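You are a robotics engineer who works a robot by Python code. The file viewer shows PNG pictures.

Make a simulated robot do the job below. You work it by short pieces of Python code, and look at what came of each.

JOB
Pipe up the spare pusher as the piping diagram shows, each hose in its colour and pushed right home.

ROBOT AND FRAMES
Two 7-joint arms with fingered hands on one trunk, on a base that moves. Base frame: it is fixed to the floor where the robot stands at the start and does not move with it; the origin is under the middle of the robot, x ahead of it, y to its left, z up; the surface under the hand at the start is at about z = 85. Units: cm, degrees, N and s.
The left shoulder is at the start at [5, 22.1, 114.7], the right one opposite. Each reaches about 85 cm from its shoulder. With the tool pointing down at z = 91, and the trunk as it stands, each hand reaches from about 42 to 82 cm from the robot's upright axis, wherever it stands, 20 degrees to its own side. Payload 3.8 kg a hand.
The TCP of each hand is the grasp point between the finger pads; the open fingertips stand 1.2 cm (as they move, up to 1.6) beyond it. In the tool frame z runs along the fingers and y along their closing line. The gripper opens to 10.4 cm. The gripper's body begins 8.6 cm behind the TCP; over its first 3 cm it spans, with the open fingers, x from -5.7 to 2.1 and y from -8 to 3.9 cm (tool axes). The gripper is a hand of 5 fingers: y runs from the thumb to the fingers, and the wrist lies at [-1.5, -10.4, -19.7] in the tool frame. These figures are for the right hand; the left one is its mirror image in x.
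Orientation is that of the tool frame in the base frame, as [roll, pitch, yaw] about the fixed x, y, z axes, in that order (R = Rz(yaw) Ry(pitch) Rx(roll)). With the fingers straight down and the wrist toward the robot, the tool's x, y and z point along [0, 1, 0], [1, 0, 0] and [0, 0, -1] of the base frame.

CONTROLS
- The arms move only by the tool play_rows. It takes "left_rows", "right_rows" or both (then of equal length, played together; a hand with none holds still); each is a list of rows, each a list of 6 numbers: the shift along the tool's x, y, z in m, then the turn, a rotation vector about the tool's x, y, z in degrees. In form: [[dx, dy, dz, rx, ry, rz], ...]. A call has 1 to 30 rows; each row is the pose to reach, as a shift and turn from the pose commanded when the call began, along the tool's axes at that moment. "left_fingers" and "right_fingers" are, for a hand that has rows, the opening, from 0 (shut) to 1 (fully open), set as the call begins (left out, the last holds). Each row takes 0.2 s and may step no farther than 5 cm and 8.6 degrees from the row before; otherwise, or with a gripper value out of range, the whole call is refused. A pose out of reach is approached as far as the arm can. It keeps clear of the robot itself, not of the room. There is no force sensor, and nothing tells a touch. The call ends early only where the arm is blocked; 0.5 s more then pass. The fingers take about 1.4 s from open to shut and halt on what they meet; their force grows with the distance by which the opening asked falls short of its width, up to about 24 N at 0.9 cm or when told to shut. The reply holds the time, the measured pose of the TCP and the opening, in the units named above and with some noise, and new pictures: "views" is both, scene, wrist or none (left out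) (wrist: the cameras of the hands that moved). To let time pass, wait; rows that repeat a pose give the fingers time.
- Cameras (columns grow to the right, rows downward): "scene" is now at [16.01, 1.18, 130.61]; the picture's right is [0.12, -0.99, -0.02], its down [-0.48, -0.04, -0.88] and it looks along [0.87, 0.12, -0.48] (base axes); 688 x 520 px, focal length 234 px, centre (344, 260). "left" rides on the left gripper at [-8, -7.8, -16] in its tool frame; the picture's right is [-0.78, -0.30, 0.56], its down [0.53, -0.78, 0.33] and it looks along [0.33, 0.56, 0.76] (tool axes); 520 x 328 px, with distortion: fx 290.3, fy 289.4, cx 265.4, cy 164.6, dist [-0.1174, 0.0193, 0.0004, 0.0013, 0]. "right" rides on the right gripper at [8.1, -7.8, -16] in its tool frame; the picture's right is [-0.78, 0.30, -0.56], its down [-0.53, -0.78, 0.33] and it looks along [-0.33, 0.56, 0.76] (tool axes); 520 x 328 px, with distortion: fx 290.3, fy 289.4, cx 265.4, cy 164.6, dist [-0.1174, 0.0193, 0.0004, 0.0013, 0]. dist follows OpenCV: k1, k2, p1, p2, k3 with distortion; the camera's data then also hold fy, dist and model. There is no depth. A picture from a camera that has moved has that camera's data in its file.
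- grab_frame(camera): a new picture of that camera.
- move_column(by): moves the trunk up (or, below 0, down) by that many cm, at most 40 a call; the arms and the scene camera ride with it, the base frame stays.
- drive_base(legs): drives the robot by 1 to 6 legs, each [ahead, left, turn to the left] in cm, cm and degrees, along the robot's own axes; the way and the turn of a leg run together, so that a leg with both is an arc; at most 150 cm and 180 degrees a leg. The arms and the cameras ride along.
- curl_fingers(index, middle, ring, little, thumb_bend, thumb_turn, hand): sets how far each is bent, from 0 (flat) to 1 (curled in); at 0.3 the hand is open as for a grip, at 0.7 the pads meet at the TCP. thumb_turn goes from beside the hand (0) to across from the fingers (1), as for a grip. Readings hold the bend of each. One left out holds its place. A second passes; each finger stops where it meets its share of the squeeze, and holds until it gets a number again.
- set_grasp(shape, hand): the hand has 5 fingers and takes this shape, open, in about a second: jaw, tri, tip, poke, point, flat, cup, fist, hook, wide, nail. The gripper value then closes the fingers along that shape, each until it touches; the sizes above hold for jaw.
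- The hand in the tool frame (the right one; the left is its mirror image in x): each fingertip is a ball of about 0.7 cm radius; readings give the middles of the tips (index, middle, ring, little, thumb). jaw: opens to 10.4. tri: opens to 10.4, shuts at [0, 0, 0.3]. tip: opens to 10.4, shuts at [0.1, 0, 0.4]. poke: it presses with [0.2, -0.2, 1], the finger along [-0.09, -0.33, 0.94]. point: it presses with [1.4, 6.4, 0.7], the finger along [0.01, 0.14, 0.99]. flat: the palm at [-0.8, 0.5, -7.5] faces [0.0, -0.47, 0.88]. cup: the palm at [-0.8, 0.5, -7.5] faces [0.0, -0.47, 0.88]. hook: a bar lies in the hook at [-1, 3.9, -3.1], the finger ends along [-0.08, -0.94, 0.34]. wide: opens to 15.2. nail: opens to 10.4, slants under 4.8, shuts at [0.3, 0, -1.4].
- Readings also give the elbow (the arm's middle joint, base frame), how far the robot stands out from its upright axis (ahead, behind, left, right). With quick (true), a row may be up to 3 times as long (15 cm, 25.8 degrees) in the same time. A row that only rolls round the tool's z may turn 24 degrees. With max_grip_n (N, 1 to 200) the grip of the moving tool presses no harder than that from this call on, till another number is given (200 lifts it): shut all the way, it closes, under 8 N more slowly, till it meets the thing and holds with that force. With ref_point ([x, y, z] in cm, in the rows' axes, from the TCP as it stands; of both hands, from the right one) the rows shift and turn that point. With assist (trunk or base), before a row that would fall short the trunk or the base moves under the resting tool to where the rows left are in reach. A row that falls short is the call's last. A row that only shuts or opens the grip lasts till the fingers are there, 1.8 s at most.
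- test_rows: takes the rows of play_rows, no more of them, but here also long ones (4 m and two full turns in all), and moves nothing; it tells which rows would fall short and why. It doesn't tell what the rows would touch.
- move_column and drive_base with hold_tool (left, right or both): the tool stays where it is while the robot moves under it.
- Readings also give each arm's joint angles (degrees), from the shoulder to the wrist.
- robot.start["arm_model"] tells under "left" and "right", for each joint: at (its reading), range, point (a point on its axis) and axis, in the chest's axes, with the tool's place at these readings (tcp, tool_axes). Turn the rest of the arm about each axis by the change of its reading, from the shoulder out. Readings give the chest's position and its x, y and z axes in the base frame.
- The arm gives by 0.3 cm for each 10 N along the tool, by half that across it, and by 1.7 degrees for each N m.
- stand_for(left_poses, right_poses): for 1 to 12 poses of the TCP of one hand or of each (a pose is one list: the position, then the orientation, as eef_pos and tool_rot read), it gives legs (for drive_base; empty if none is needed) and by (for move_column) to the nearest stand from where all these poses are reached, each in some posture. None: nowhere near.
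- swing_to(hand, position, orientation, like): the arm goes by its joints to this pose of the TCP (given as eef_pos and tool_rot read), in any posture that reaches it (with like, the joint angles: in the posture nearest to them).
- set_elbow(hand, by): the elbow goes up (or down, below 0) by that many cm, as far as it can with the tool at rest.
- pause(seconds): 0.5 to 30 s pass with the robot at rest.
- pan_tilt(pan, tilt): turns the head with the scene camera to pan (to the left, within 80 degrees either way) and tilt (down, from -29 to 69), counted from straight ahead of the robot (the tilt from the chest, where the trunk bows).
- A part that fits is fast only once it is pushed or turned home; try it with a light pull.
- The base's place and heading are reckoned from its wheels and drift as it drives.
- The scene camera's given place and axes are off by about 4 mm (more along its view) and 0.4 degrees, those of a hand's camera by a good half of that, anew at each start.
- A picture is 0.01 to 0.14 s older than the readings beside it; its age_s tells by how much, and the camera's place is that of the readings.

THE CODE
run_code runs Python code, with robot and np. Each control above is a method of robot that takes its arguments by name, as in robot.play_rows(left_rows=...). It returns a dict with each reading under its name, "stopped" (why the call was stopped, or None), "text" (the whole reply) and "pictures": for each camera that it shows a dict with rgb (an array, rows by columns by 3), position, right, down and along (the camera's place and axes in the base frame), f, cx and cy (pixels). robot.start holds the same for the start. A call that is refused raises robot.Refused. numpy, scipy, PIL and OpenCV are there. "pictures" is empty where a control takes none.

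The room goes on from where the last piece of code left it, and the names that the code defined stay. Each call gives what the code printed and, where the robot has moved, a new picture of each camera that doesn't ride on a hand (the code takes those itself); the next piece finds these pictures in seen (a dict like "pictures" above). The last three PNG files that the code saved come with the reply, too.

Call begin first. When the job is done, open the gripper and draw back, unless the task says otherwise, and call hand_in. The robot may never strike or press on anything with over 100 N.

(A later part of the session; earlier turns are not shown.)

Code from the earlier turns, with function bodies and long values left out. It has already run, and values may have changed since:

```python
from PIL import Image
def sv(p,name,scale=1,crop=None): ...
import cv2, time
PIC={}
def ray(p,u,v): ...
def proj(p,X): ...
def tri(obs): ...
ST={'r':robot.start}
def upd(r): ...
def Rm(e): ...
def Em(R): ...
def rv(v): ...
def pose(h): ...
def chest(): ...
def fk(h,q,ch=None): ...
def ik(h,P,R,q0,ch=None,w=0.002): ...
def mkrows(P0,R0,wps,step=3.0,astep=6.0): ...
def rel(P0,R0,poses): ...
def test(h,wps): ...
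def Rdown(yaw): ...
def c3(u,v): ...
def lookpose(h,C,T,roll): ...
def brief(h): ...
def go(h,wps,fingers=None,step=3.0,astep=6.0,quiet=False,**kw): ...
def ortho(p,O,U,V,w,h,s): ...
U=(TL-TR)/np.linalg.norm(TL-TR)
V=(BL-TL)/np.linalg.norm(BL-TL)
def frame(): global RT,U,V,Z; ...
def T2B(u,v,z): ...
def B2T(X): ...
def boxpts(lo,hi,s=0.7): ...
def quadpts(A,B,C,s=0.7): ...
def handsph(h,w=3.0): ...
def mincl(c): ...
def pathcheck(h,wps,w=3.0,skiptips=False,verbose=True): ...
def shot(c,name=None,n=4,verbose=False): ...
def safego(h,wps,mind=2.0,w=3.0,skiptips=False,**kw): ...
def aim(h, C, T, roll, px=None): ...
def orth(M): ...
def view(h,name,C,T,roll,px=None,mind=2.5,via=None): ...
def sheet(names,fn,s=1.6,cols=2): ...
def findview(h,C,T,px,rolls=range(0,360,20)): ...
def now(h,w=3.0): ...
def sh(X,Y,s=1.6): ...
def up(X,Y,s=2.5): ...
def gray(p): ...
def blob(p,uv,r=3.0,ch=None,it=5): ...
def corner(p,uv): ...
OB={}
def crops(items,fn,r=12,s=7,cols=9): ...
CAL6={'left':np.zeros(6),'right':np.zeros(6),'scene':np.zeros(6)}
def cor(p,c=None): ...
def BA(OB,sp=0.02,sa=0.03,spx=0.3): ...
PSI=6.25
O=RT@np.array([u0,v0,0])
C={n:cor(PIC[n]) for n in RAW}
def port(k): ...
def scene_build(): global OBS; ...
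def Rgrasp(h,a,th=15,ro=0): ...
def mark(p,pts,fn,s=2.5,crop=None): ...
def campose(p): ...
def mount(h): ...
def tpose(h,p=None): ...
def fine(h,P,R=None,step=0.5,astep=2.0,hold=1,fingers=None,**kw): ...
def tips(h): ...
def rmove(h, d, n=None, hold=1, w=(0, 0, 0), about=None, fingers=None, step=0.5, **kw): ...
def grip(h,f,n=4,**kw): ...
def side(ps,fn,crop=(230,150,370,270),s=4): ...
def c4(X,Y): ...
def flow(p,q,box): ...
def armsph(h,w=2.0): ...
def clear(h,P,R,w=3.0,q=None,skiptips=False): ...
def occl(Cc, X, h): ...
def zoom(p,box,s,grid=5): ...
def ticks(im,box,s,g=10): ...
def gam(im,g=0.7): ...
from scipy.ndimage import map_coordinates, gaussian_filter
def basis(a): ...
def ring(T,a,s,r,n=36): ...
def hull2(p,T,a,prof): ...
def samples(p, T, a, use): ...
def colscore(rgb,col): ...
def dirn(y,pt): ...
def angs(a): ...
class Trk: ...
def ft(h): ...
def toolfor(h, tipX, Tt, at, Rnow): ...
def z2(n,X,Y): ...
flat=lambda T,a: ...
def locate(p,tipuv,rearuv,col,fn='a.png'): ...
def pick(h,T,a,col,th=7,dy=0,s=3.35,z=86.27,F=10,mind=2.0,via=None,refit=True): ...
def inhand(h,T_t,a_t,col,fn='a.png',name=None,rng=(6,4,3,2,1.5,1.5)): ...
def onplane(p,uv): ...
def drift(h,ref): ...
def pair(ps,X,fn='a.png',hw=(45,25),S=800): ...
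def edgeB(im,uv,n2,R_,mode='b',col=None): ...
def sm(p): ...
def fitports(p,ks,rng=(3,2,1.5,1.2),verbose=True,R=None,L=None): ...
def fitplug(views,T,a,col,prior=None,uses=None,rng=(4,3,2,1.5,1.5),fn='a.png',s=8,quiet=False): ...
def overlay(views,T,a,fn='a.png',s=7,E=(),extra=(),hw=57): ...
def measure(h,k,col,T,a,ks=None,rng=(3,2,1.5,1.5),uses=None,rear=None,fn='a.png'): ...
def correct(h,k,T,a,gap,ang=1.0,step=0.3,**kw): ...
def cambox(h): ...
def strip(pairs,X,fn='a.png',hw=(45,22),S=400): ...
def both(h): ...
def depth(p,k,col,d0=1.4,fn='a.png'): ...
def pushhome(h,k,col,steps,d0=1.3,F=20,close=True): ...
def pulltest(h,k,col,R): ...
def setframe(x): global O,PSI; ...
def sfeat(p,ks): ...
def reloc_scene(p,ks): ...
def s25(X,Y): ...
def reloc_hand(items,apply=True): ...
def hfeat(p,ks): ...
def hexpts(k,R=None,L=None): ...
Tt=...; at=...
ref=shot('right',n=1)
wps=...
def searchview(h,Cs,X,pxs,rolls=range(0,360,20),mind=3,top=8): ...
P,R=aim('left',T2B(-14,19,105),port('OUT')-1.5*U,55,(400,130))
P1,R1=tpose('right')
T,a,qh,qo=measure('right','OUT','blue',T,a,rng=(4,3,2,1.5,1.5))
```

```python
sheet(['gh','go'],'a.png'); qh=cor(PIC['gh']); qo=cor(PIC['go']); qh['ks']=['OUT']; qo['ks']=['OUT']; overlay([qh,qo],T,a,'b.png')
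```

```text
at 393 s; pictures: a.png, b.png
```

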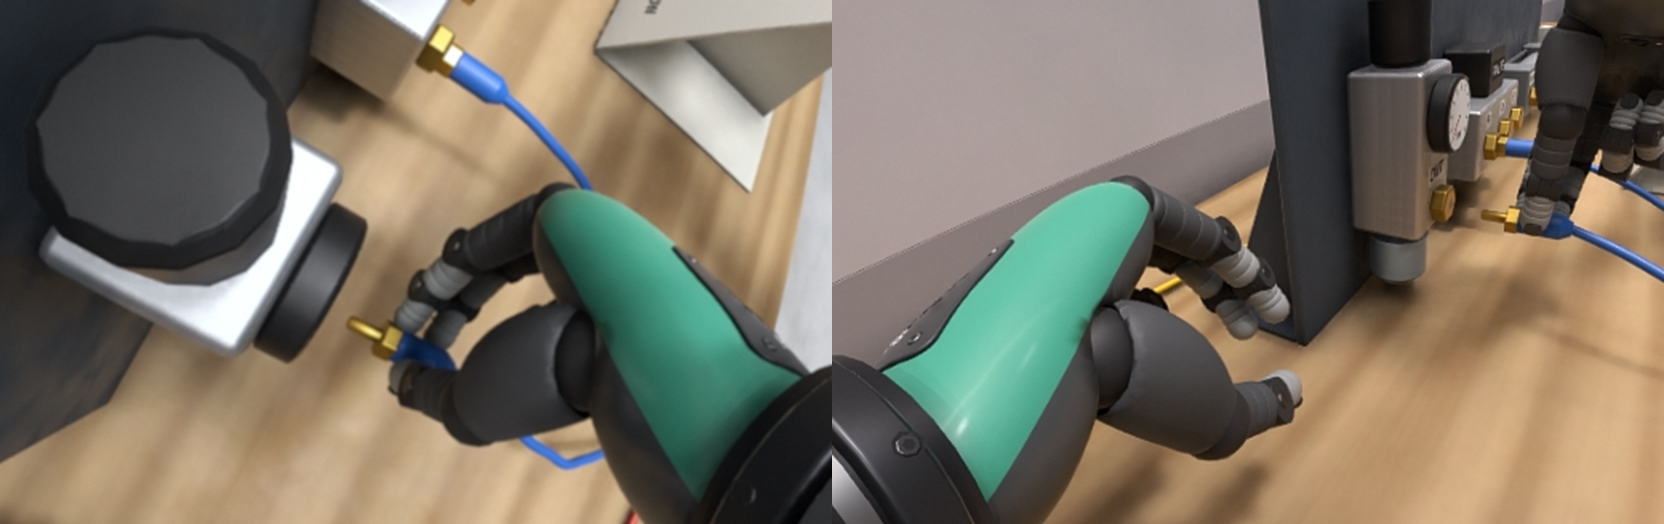

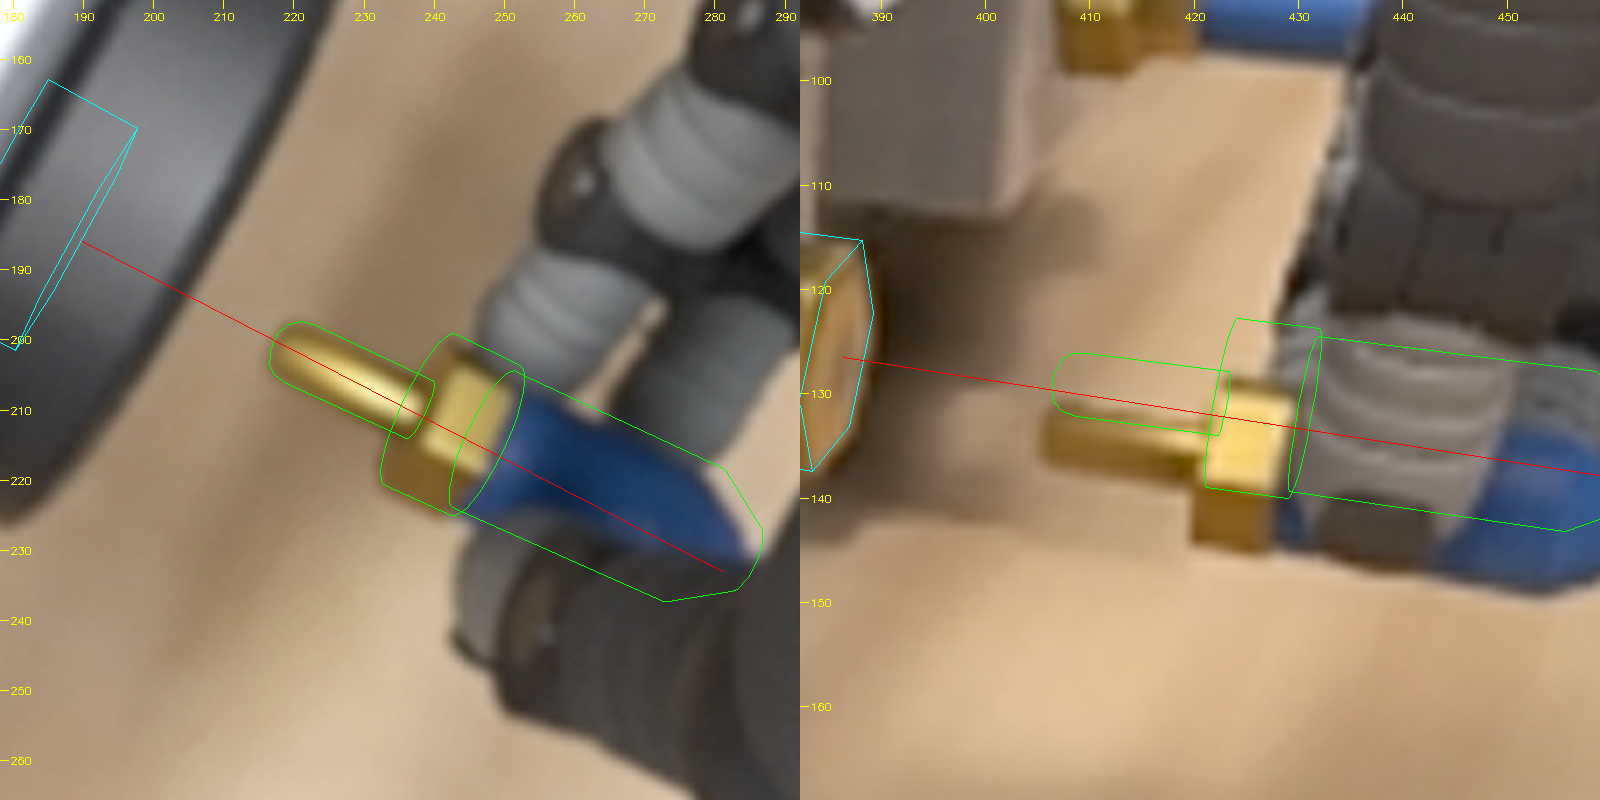

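```python
def measure(h,k,col,T,a,kh=None,ko=None,rng=(3,2,1.5,1.5),uses=None,rear=None,fn='a.png',new=True,prior=None):
    o='left' if h=='right' else 'right'
    if new: shot(h,'gh',1); shot(o,'go',1)
    ph,po=PIC['gh'],PIC['go']
    qh=fitports(cor(ph),kh or [k]); qo=fitports(cor(po),ko or [k]); qh['ks']=list(set(qh['ks']+[k]))
    if rear is not None: prior=lambda T,a:(proj(qo,T-5.1*a)-rear)/0.15
    T,a=fitplug([qh,qo],T,a,col,prior,uses,rng=rng,fn=fn)
    d=RT.T@(T-port(k)); print('==> tip rel port (u,v,z)',d,'yaw,pitch',np.round(angs(a),1))
    return T,a,qh,qo
T,a,qh,qo=measure('right','OUT','blue',T+[0,0,-0.5],a,kh=['P'],new=False)
mark(qh,[port('P'),port('A')]+list(hexpts('P')),'b.png',6,(240,0,340,80))
```

```text
port offset px [ 2.38 -1.9 ] grow 0.62 n 62 mad 0.14
port offset px [-1.11  0.44] grow -0.45 n 41 mad 0.16
plug tip [-7.85 -8.75 92.21] yaw,pitch [8.99 3.68] n [38, 31] sd [0.02 0.02 0.03 0.44 0.94]
==> tip rel port (u,v,z) [-1.97  0.25 -0.29] yaw,pitch [9.  3.7]
at 393 s; pictures: a.png, b.png
```

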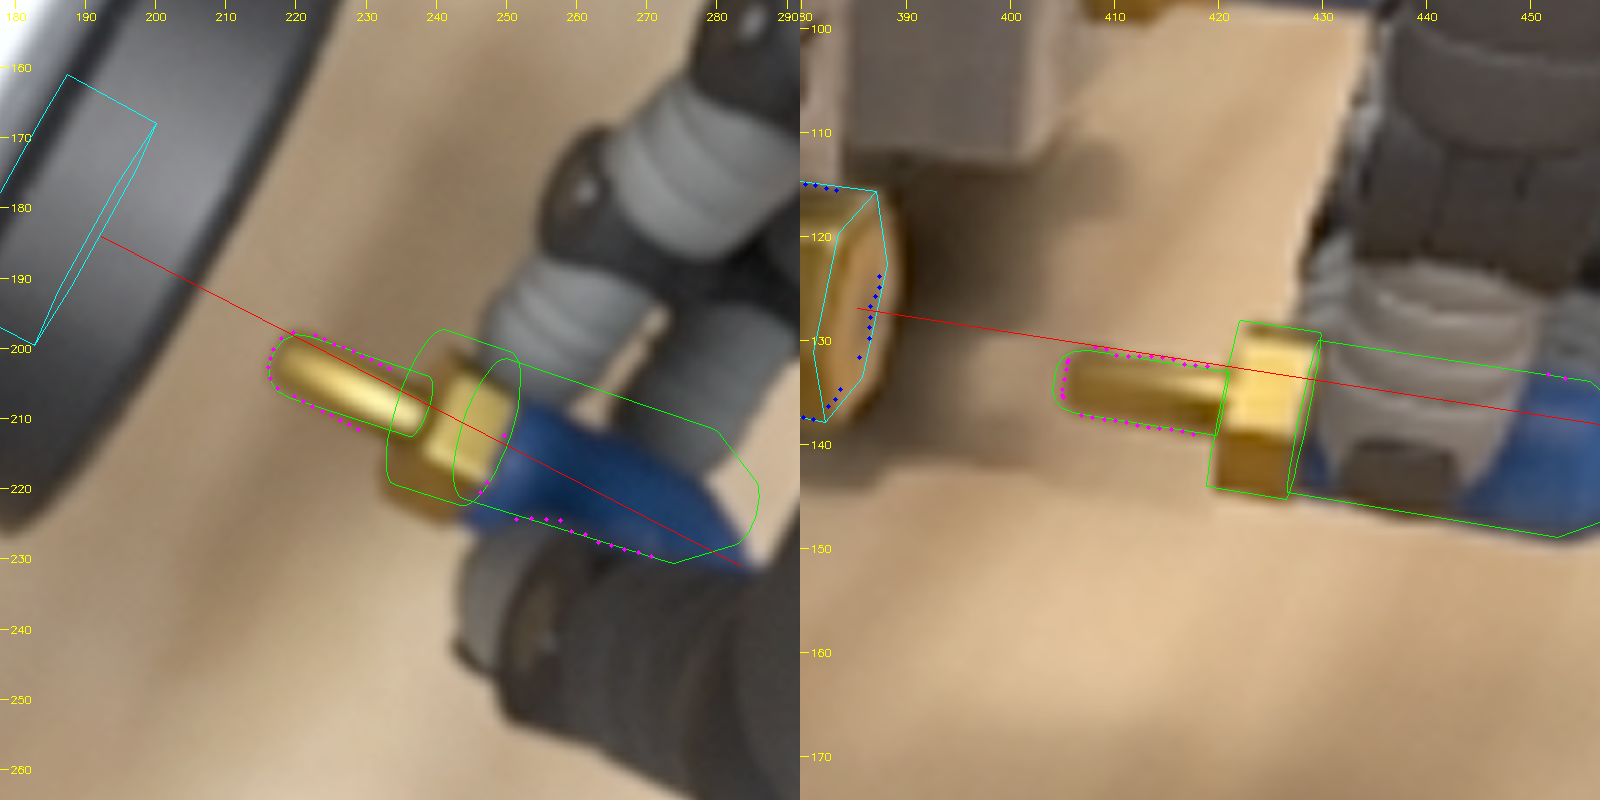

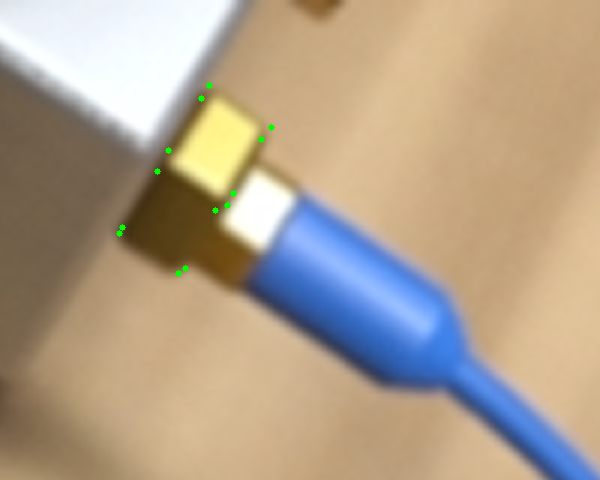

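```python
cur=np.r_[O[:2],PSI]; setframe([83.56,2.91,6.25])
def dial(p,uv,r):
    g=gray(p); m=np.zeros(g.shape,np.uint8); cv2.circle(m,(int(uv[0]),int(uv[1])),int(r),1,-1)
    hsv=np.asarray(p['rgb']).astype(float); b=((hsv.min(2)>150)&(m>0)).astype(np.uint8)
    n,lab,st,_=cv2.connectedComponentsWithStats(b); k=1+st[1:,4].argmax(); cs=cv2.findContours((lab==k).astype(np.uint8),cv2.RETR_EXTERNAL,cv2.CHAIN_APPROX_NONE)[0][0]
    return cv2.fitEllipse(cs)
e2=dial(C['L2'],sh(439,132),24); e3=dial(C['L3'],sh(1286,203),24); print(e2,e3)
def reg(n,k):
    q=dict(C[n]); d=OB[n,k]-proj(q,port(k)); q['cx']+=d[0]; q['cy']+=d[1]; return q
for n,e in(('L2',e2),('L3',e3)):
    q=reg(n,'OUT'); o,d=ray(q,*e[0]); print(n,[B2T(o+d*((T2B(u,0,0)-o)@U)/(d@U)) for u in(-6.0,-6.5)])
setframe(cur)
ph=PIC['gh']; b=(140,110,250,240); Image.fromarray(ticks(gam(zoom(ph,b,7)),b,7)).save('a.png')
po=PIC['go']; b=(350,30,440,150); im=ticks(gam(zoom(po,b,8)),b,8); Image.fromarray(im).save('b.png')
```

```text
((273.6749267578125, 82.67636108398438), (36.4561882019043, 38.76014709472656), 98.69010162353516) ((284.008544921875, 126.72364044189453), (37.80168533325195, 39.99646759033203), 21.566417694091797)
L2 [array([-6.  , -9.04, 98.21]), array([-6.5 , -9.12, 98.38])]
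L3 [array([-6.  , -9.01, 98.18]), array([-6.5 , -8.88, 98.29])]
at 393 s; pictures: a.png, b.png
```

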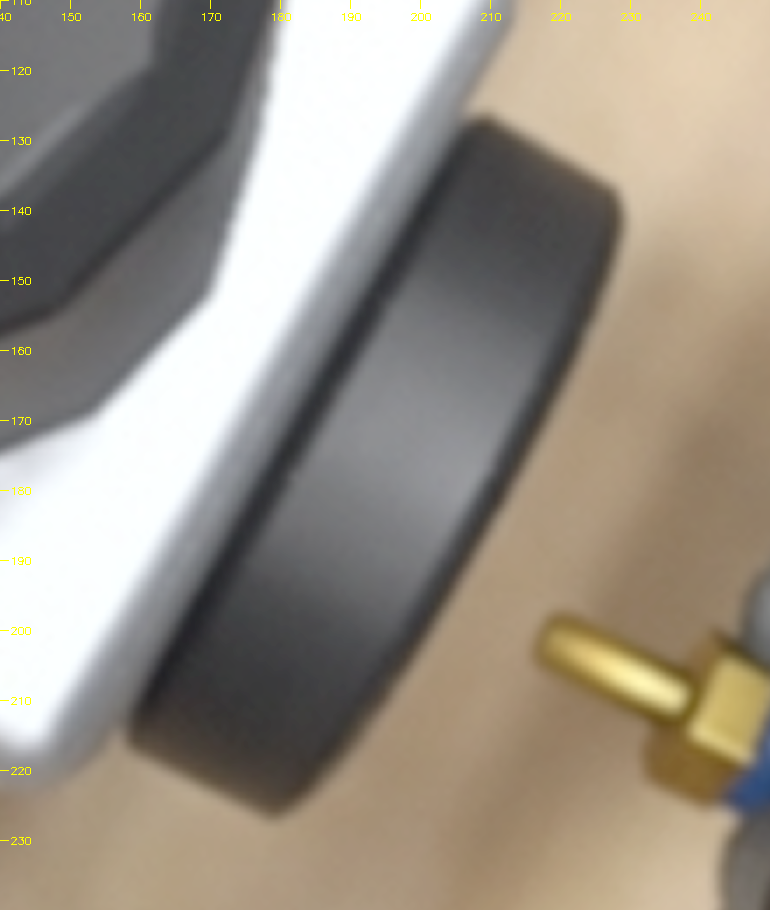

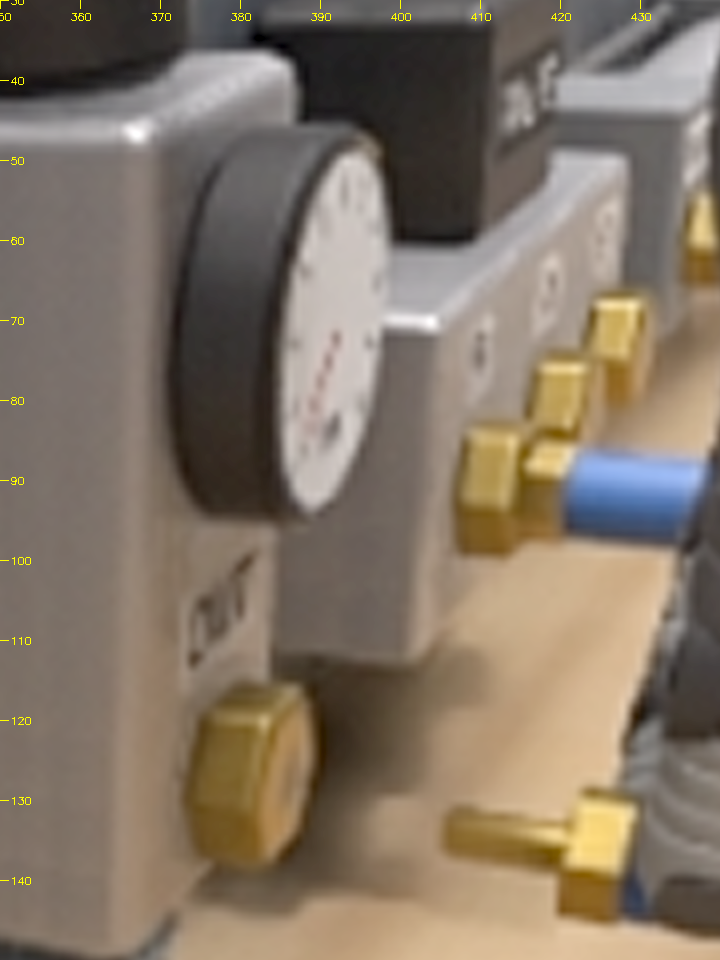

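```python
GZ=98.2
def gaugereg(p,r0=2.25):
    q=cor(p); g=gray(q); cam=B2T(q['position']); c=np.array([-9.02,GZ]); d=c-cam[1:]; L=np.linalg.norm(d); out=[]
    for sg in(1,-1):
        ds=[]
        for u in np.arange(-5.8,-5.1,0.1):
            n=np.array([-d[1],d[0]])/L*sg; th=np.arcsin(r0/L); tp=c+r0*(n*np.cos(th)-d/L*np.sin(th))
            uv=proj(q,T2B(u,*tp)); n2=proj(q,T2B(u,*(tp+0.01*n)))-uv; n2/=np.linalg.norm(n2); t=np.arange(-7,7,0.125); pts=uv+t[:,None]*n2
            pr=map_coordinates(gaussian_filter(g,0.5),[pts[:,1],pts[:,0]],order=1); G=pr[8:]-pr[:-8]; i=G.argmax(); w=np.clip(G-0.7*G[i],0,None); y=uv+(w*t[4:-4]).sum()/w.sum()*n2
            o,dd=ray(q,*y); dd=(RT.T@dd)[1:]; dd/=np.linalg.norm(dd); ds.append(dd[0]*d[1]-dd[1]*d[0])
        out.append(np.median(ds))
    off=np.mean(out); print('gauge radius',abs(out[0]-out[1])/2,'lateral',off)
    n=np.array([-d[1],d[0]])/L
    q['position']=q['position']+RT@np.r_[0,-n*off*np.sign(1)]
    # verify sign
    return q,off,n
q0_=cor(PIC['gh']); q1,off,n=gaugereg(PIC['gh'])
for q in(q0_,q1):
    o1,d1=ray(q,218.9,131.9); o2,d2=ray(q,168.6,221.9); v=[]
    for o,d in((o1,d1),(o2,d2)):
        oo=B2T(o)[1:]; dd=(RT.T@d)[1:]; dd/=np.linalg.norm(dd); e=np.array([-9.02,GZ])-oo; v.append(dd[0]*e[1]-dd[1]*e[0])
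    print(v,B2T(q['position']))
```

```text
gauge radius 2.2885950077475514 lateral 0.03629342095702359
[np.float64(2.3147987377396384), np.float64(-2.2487103249568947)] [ -5.    -7.6  111.45]
[np.float64(2.350540589505726), np.float64(-2.2129372018876623)] [ -5.    -7.64 111.46]
at 393 s; pictures: none, as the robot has not moved
```

```python
def regown(p,k,kh=None):
    if k=='OUT':
        _,off,n=gaugereg(p); q=cor(p); q['position']=q['position']+RT@np.r_[0,n*off]; q['ks']=['OUT']; return q
    return fitports(cor(p),kh or [k])
def measure(h,k,col,T,a,kh=None,ko=None,rng=(3,2,1.5,1.5),uses=None,rear=None,fn='a.png',new=True,prior=None,tips=None):
    o='left' if h=='right' else 'right'
    if new: shot(h,'gh',1); shot(o,'go',1)
    ph,po=PIC['gh'],PIC['go']
    qh=regown(ph,k,kh); qo=fitports(cor(po),ko or [k])
    if tips is not None: T,e=tri([(qh,*tips[0]),(qo,*tips[1])]); print('tri res',e)
    if rear is not None: prior=lambda T,a:(proj(qo,T-5.1*a)-rear)/0.15
    T,a=fitplug([qh,qo],T,a,col,prior,uses,rng=rng,fn=fn)
    d=RT.T@(T-port(k)); print('==> tip rel port (u,v,z)',d,'yaw,pitch',np.round(angs(a),1))
    return T,a,qh,qo
T,a,qh,qo=measure('right','OUT','blue',T,dirn(0,2),ko=['OUT','A','B'],new=False,tips=((217,201.5),(405.3,133.6)),rng=(2,1.5,1.5))
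```

```text
gauge radius 2.2885950077475514 lateral 0.03629342095702359
port offset px [-1.05  0.32] grow -0.38 n 82 mad 0.19
tri res [0.02 0.02]
plug tip [-7.92 -8.98 92.1 ] yaw,pitch [1.01 0.37] n [42, 30] sd [0.02 0.02 0.03 0.42 0.83]
==> tip rel port (u,v,z) [-2.04  0.02 -0.4 ] yaw,pitch [1.  0.4]
at 393 s; pictures: a.png
```

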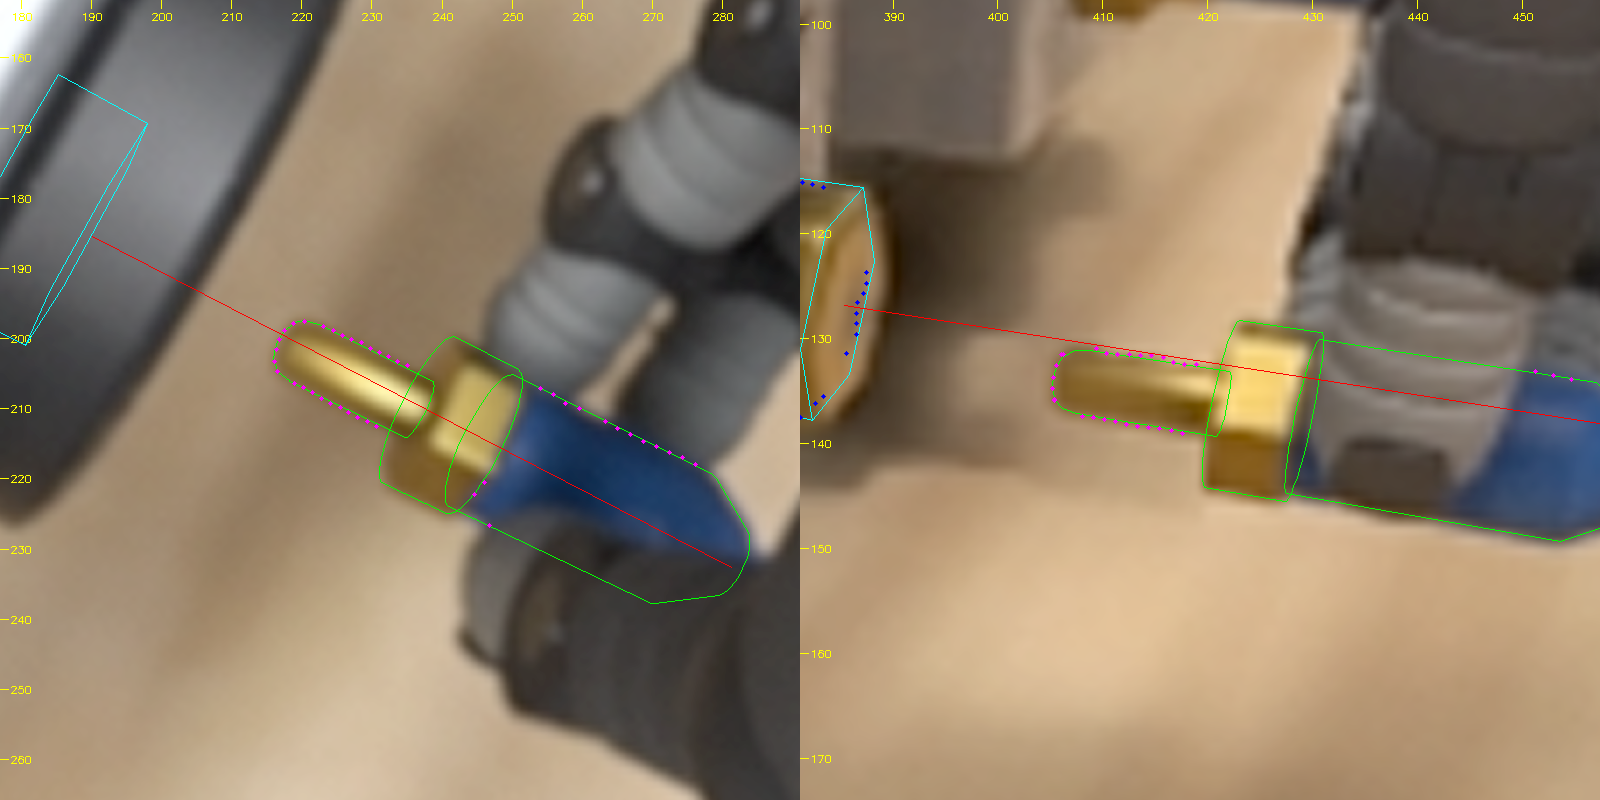

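```python
T,a=correct('right','OUT',T,a,0.6)
T,a,qh,qo=measure('right','OUT','blue',T,a,ko=['OUT','A','B'],rng=(2.5,2,1.5,1.5)); now('right',1.4)
```

```text
rmove right asked [1.44 0.04 0.42] got [1.34 0.07 0.53] rot [ 0.06  0.64 -1.08] at [-9.91 -9.08 93.42] w 0.92
gauge radius 2.2952715192148316 lateral -0.037309274965543926
port offset px [-0.83  0.38] grow -0.29 n 57 mad 0.19
plug tip [-6.63 -9.05 92.56] yaw,pitch [ 0.03 -0.24] n [15, 19] sd [0.03 0.09 0.06 1.47 1.07]
==> tip rel port (u,v,z) [-0.75 -0.05  0.06] yaw,pitch [ 0.  -0.2]
  now [-9.85 -9.11 93.31] {'panel': (1.7, 'h22'), 'reg': (2.3, 'h3'), 'valve': (6.1, 'h5'), 'cyl': (26.0, 'h14'), 'stand': (8.2, 'fa0'), 'table': (6.4, 'h1'), 'wall': (23.1, 'h22'), 'arm': (13.6, '7-0')}
at 394 s; pictures: scene, a.png
```

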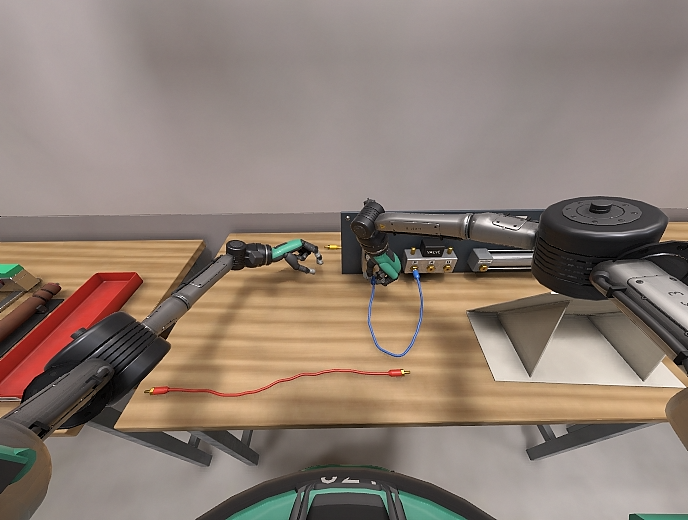

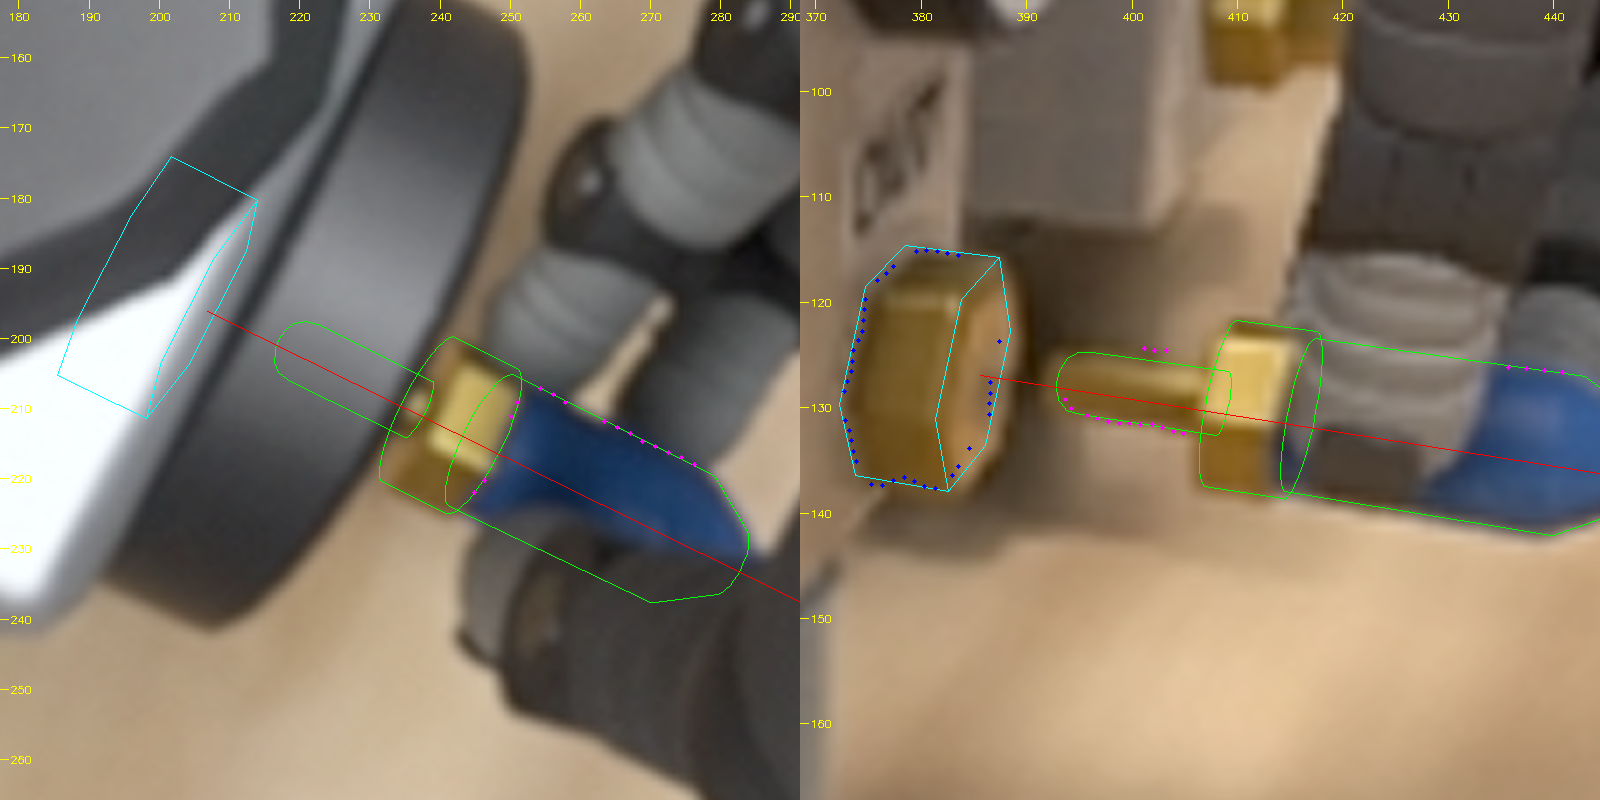

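```python
seq=[]
for d in(0.65*U+0.03*V-0.04*Z,0.4*U,0.45*U,0.45*U):
    rmove('right',d,step=0.15,hold=1); seq.append(both('right')); drift('right',PIC['gh'])
strip(seq,port('OUT')-1.8*U,hw=(45,30))
```

```text
rmove right asked [ 0.65  0.03 -0.04] got [ 0.64 -0.04 -0.17] rot [-0.07 -0.03  0.08] at [-9.27 -9.12 93.25] w 0.92
drift px None w 0.92 [[0.9, 1.11, 0.34], [-0.79, 1.27, 0.48], [0.11, -1.23, 0.35]]
rmove right asked [0.4 0.  0. ] got [ 0.34  0.14 -0.1 ] rot [0.12 0.05 0.08] at [-8.93 -8.99 93.15] w 0.92
drift px [ 2.16 -2.42] w 0.92 [[0.9, 1.11, 0.34], [-0.79, 1.27, 0.48], [0.11, -1.23, 0.35]]
rmove right asked [ 0.45 -0.    0.  ] got [ 0.34 -0.2   0.11] rot [-0.24  0.03 -0.31] at [-8.59 -9.18 93.25] w 0.98
drift px None w 0.98 [[0.95, 1.02, 0.22], [-0.96, 1.23, 0.39], [-0.03, -1.2, 0.31]]
rmove right asked [ 0.45 -0.    0.  ] got [ 0.48  0.02 -0.02] rot [0.18 0.1  0.19] at [-8.1  -9.16 93.23] w 0.98
drift px None w 0.98 [[0.84, 1.2, 0.31], [-0.96, 1.23, 0.39], [-0.03, -1.2, 0.31]]
at 399 s; pictures: scene, a.png
```

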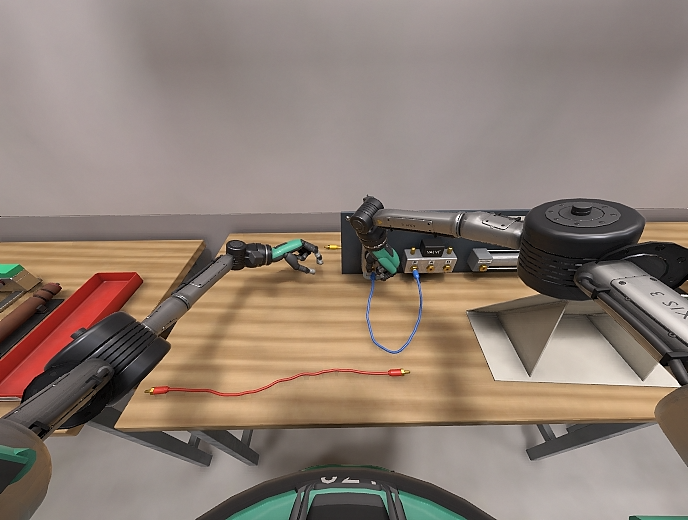

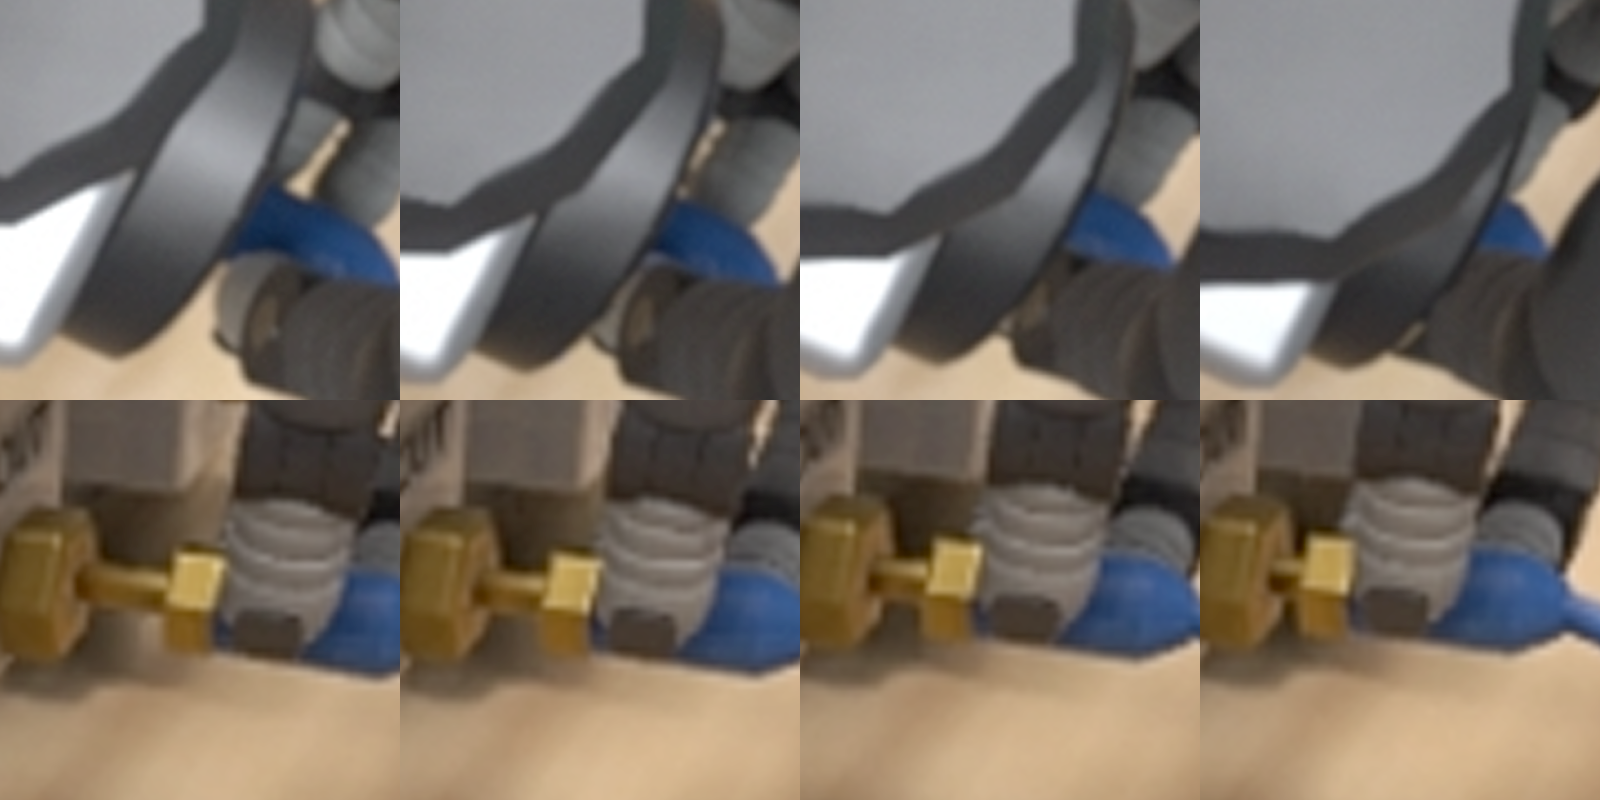

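```python
def topush(h,k,col,d0=1.0,th=28,ro=22,ko=None,mind=1.0,droop=0.12):
    grip(h,0.25,5)
    P0,R0=tpose(h); rmove(h,-1.8*U-3.0*R0[:,2],step=0.6)
    upd(robot.set_grasp(shape='tip',hand=h)); grip(h,0.25,4)
    Rp=Rgrasp(h,U,th,ro)
    Xc=port(k)+(d0-5.0)*U+[0,0,-droop]; Pp=Xc-Rp@np.array([0,-0.05,0.35])
    r=safego(h,[(Pp-2.5*Rp[:,2],Rp)],step=1,astep=3,mind=mind,w=2.5); now(h,2.5)
    if r is None: return
    T,a,qh,qo=measure(h,k,col,port(k)+d0*U,U,ko=ko,uses=[('sleeve',),('sleeve',)],prior=lambda T,a:(RT.T@(T-port(k)))[1:]/0.04,rng=(4,3,2,1.5),fn='b.png')
    Xc=T-5.0*a; Pp=Xc-Rp@np.array([0,-0.05,0.35])
    tk=Trk(h)
    for d in(1.5,0.7,0): tk.to(Pp-d*Rp[:,2],Rp)
    ph,po=both(h); overlay([regown(ph,k),fitports(cor(po),ko or [k])],T-1.5*a*0,a)
    strip([(ph,po)],Xc,'c.png',hw=(50,35),S=500)
    return Rp,T,a
out=topush('right','OUT','blue',1.0,ko=['OUT','A','B'])
```

```text
grip 2.41 [0.6, 0.6, 0.95, 0.96, 0.61, 1.0] [[0.75, 2.06, 0.42], [-0.91, 1.95, 0.42], [0.0, -2.1, 0.21]]
rmove right asked [-2.17 -1.    2.8 ] got [-2.27 -0.91  2.85] rot [ 0.21 -0.09  0.03] at [-10.17  -9.98  96.12] w 2.41
grip 2.52 [0.6, 0.93, 0.95, 0.96, 0.6, 1.0] [[-0.01, 1.97, 0.39], [-0.92, -0.31, -4.73], [-0.03, -2.08, 0.27]]
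path: worst clearance ('reg', 2.5, 'h0', 0) ik err 0.02 q end [  90.23   26.58 -109.49   93.65 -120.94   79.13   -1.63]
right pos [73.66, -8.72, 94.38] rot [-155.1, -25.9, -5.2] w 2.57 q [91.9, 26.5, -111.6, 94.0, -119.8, 77.5, -0.9] elb [51.05, -34.62, 126.29] t 408.4
  now [-11.23 -10.13  94.38] {'panel': (9.5, 'h0'), 'reg': (3.5, 'h0'), 'valve': (7.5, 'h5'), 'cyl': (25.5, 'h5'), 'stand': (8.5, 'fa0'), 'table': (7.0, 'h1'), 'wall': (31.5, 'h22'), 'arm': (15.1, '2-0')}
gauge radius 2.25278823649907 lateral -0.1012461208344313
port offset px [-0.4 -0.5] grow -0.43 n 78 mad 0.2
plug tip [-4.99 -9.   92.48] yaw,pitch [-1.06  1.52] n [35, 18] sd [0.02 0.05 0.07 0.82 1.18]
==> tip rel port (u,v,z) [ 0.89 -0.   -0.02] yaw,pitch [-1.1  1.5]
to [-10.86  -9.57  93.84] meas-target [ 0.14 -0.03  0.19] [ 0.16 -0.04  0.04] [-0.24 -0.04  0.09] w 2.57
to [-10.48  -9.3   93.19] meas-target [ 0.04 -0.07  0.17] [-0.03  0.01  0.08] [-0.23 -0.03  0.14] w 2.57
to [-10.15  -9.07  92.61] meas-target [-0.1   0.06 -0.04] [-0.14  0.05 -0.02] [-0.21 -0.07  0.16] w 2.57
gauge radius 2.263078968176342 lateral 0.015651236032701465
port offset px [-0.46 -0.5 ] grow -0.42 n 78 mad 0.2
at 411 s; pictures: scene, b.png, a.png, c.png
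```

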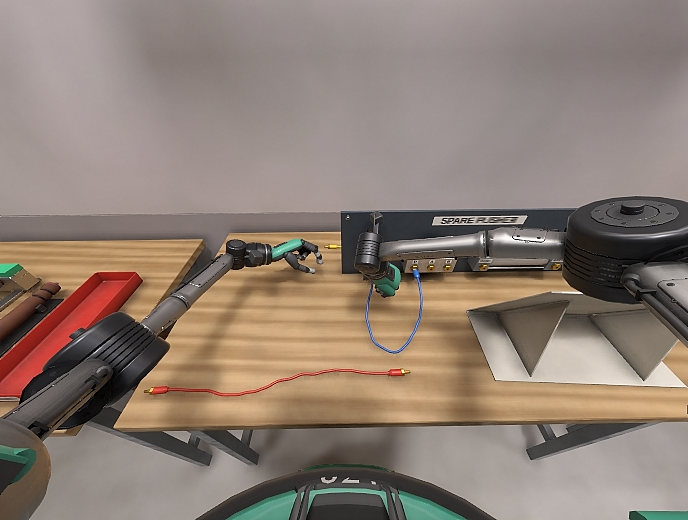

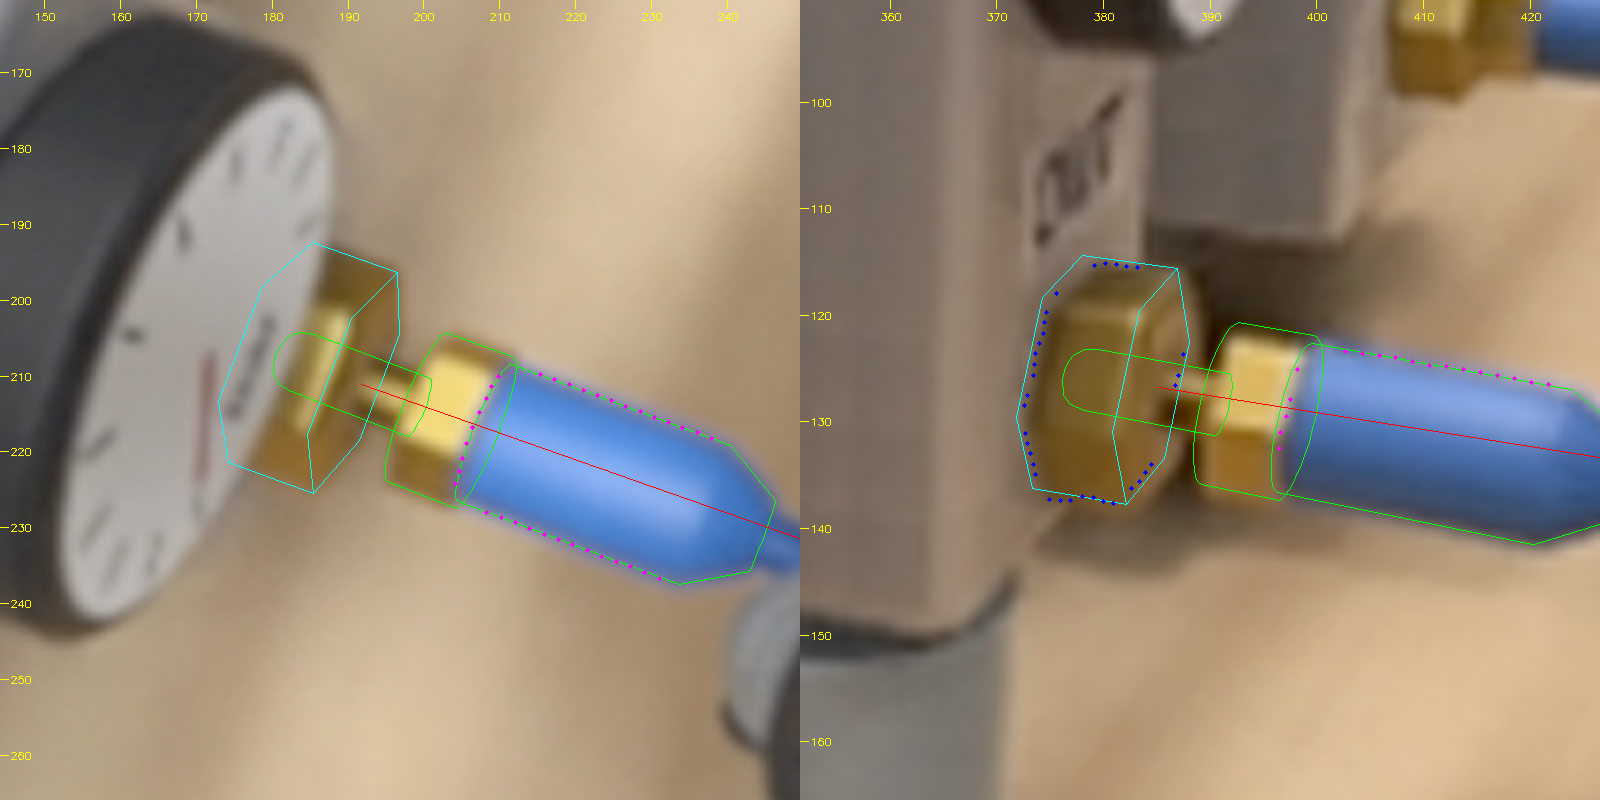

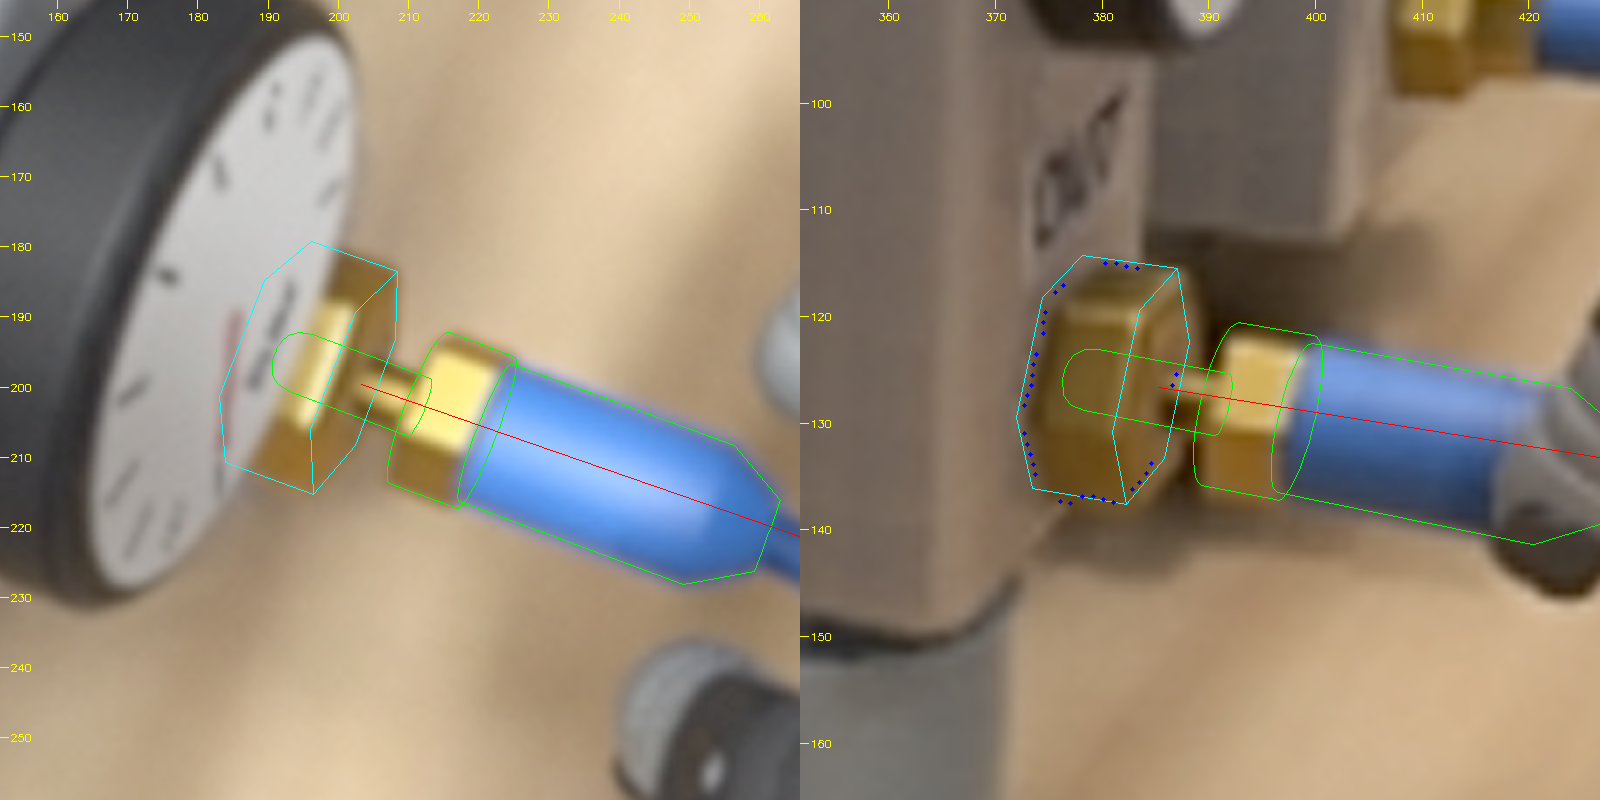

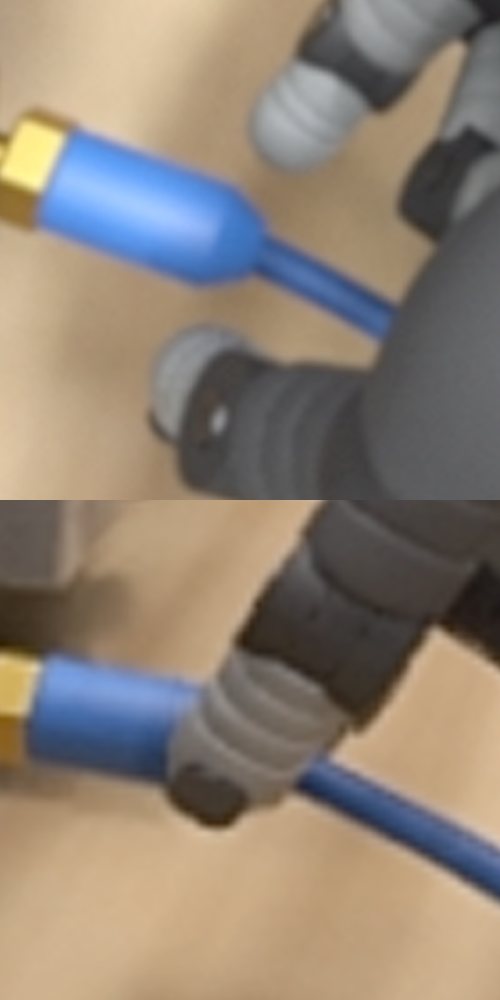

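```python
def sidedepth(o,k,col,d0,reg):
    p=shot(o,n=1); q=dict(reg); q['rgb']=p['rgb']
    prior=lambda T,a:np.r_[(RT.T@(T-port(k)))[1:]/0.04,(RT.T@a)[1]/0.02]
    T,a=fitplug([q],port(k)+d0*U,U,col,prior,[('sleeve',)],rng=(3,2,1.5),fn=None,quiet=True)
    return (T-port(k))@U,q
def pushhome(h,k,col,steps,d0,reg,F=20,close=True):
    o='left' if h=='right' else 'right'; seq=[]
    if close: grip(h,0,8,max_grip_n=F)
    d,q=sidedepth(o,k,col,d0,reg); print('depth %.2f'%d); seq.append((shot(h,n=1),q))
    for s_ in steps:
        rmove(h,s_*U,step=0.15,hold=1); d,q=sidedepth(o,k,col,min(1.5,d+0.08),reg); print('   depth %.2f'%d,ft(h)); seq.append((shot(h,n=1),q))
    strip([(a_,dict(b_,cam='none')) for a_,b_ in seq[-4:]],port(k)-1.8*U,hw=(48,32),S=400)
    return d
CAL6['none']=np.zeros(6)
reg=fitports(cor(shot('left',n=1)),['OUT','A','B'])
rmove('right',[0,0,0.06])
d=pushhome('right','OUT','blue',[0.3,0.3,0.3,0.25],0.9,reg)
```

```text
port offset px [-0.41 -0.51] grow -0.4 n 78 mad 0.22
rmove right asked [0.   0.   0.06] got [-0.07  0.01  0.09] rot [ 0.02  0.11 -0.01] at [-10.33  -9.    92.67] w 2.57
grip 0.29 [0.69, 1.0, 1.0, 1.0, 0.68, 1.0] [[0.09, 0.7, 0.4], [-0.92, -0.16, -5.89], [0.03, -1.0, 0.21]]
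depth 0.87
rmove right asked [ 0.3 -0.   0. ] got [0.01 0.12 0.06] rot [ 0.53  0.23 -0.13] at [-10.27  -8.98  92.84] w 0.01
   depth 1.03 [[0.09, 0.7, 0.4], [-0.07, -0.86, 0.29]]
rmove right asked [ 0.3 -0.   0. ] got [ 0.2  -0.   -0.11] rot [-0.04  0.02  0.16] at [-10.06  -8.98  92.73] w 0.01
   depth 1.08 [[0.09, 0.7, 0.4], [-0.07, -0.86, 0.29]]
rmove right asked [ 0.3 -0.   0. ] got [-0.04  0.   -0.06] rot [-0.01  0.28  0.08] at [-10.11  -8.98  92.67] w 0.01
   depth 1.16 [[0.09, 0.7, 0.4], [-0.18, -0.87, 0.31]]
rmove right asked [ 0.25 -0.    0.  ] got [-0.03 -0.04 -0.1 ] rot [ 0.05  0.18 -0.  ] at [-10.13  -9.02  92.57] w 0.01
   depth 1.23 [[0.09, 0.7, 0.4], [-0.18, -0.87, 0.31]]
at 418 s; pictures: scene, a.png
```

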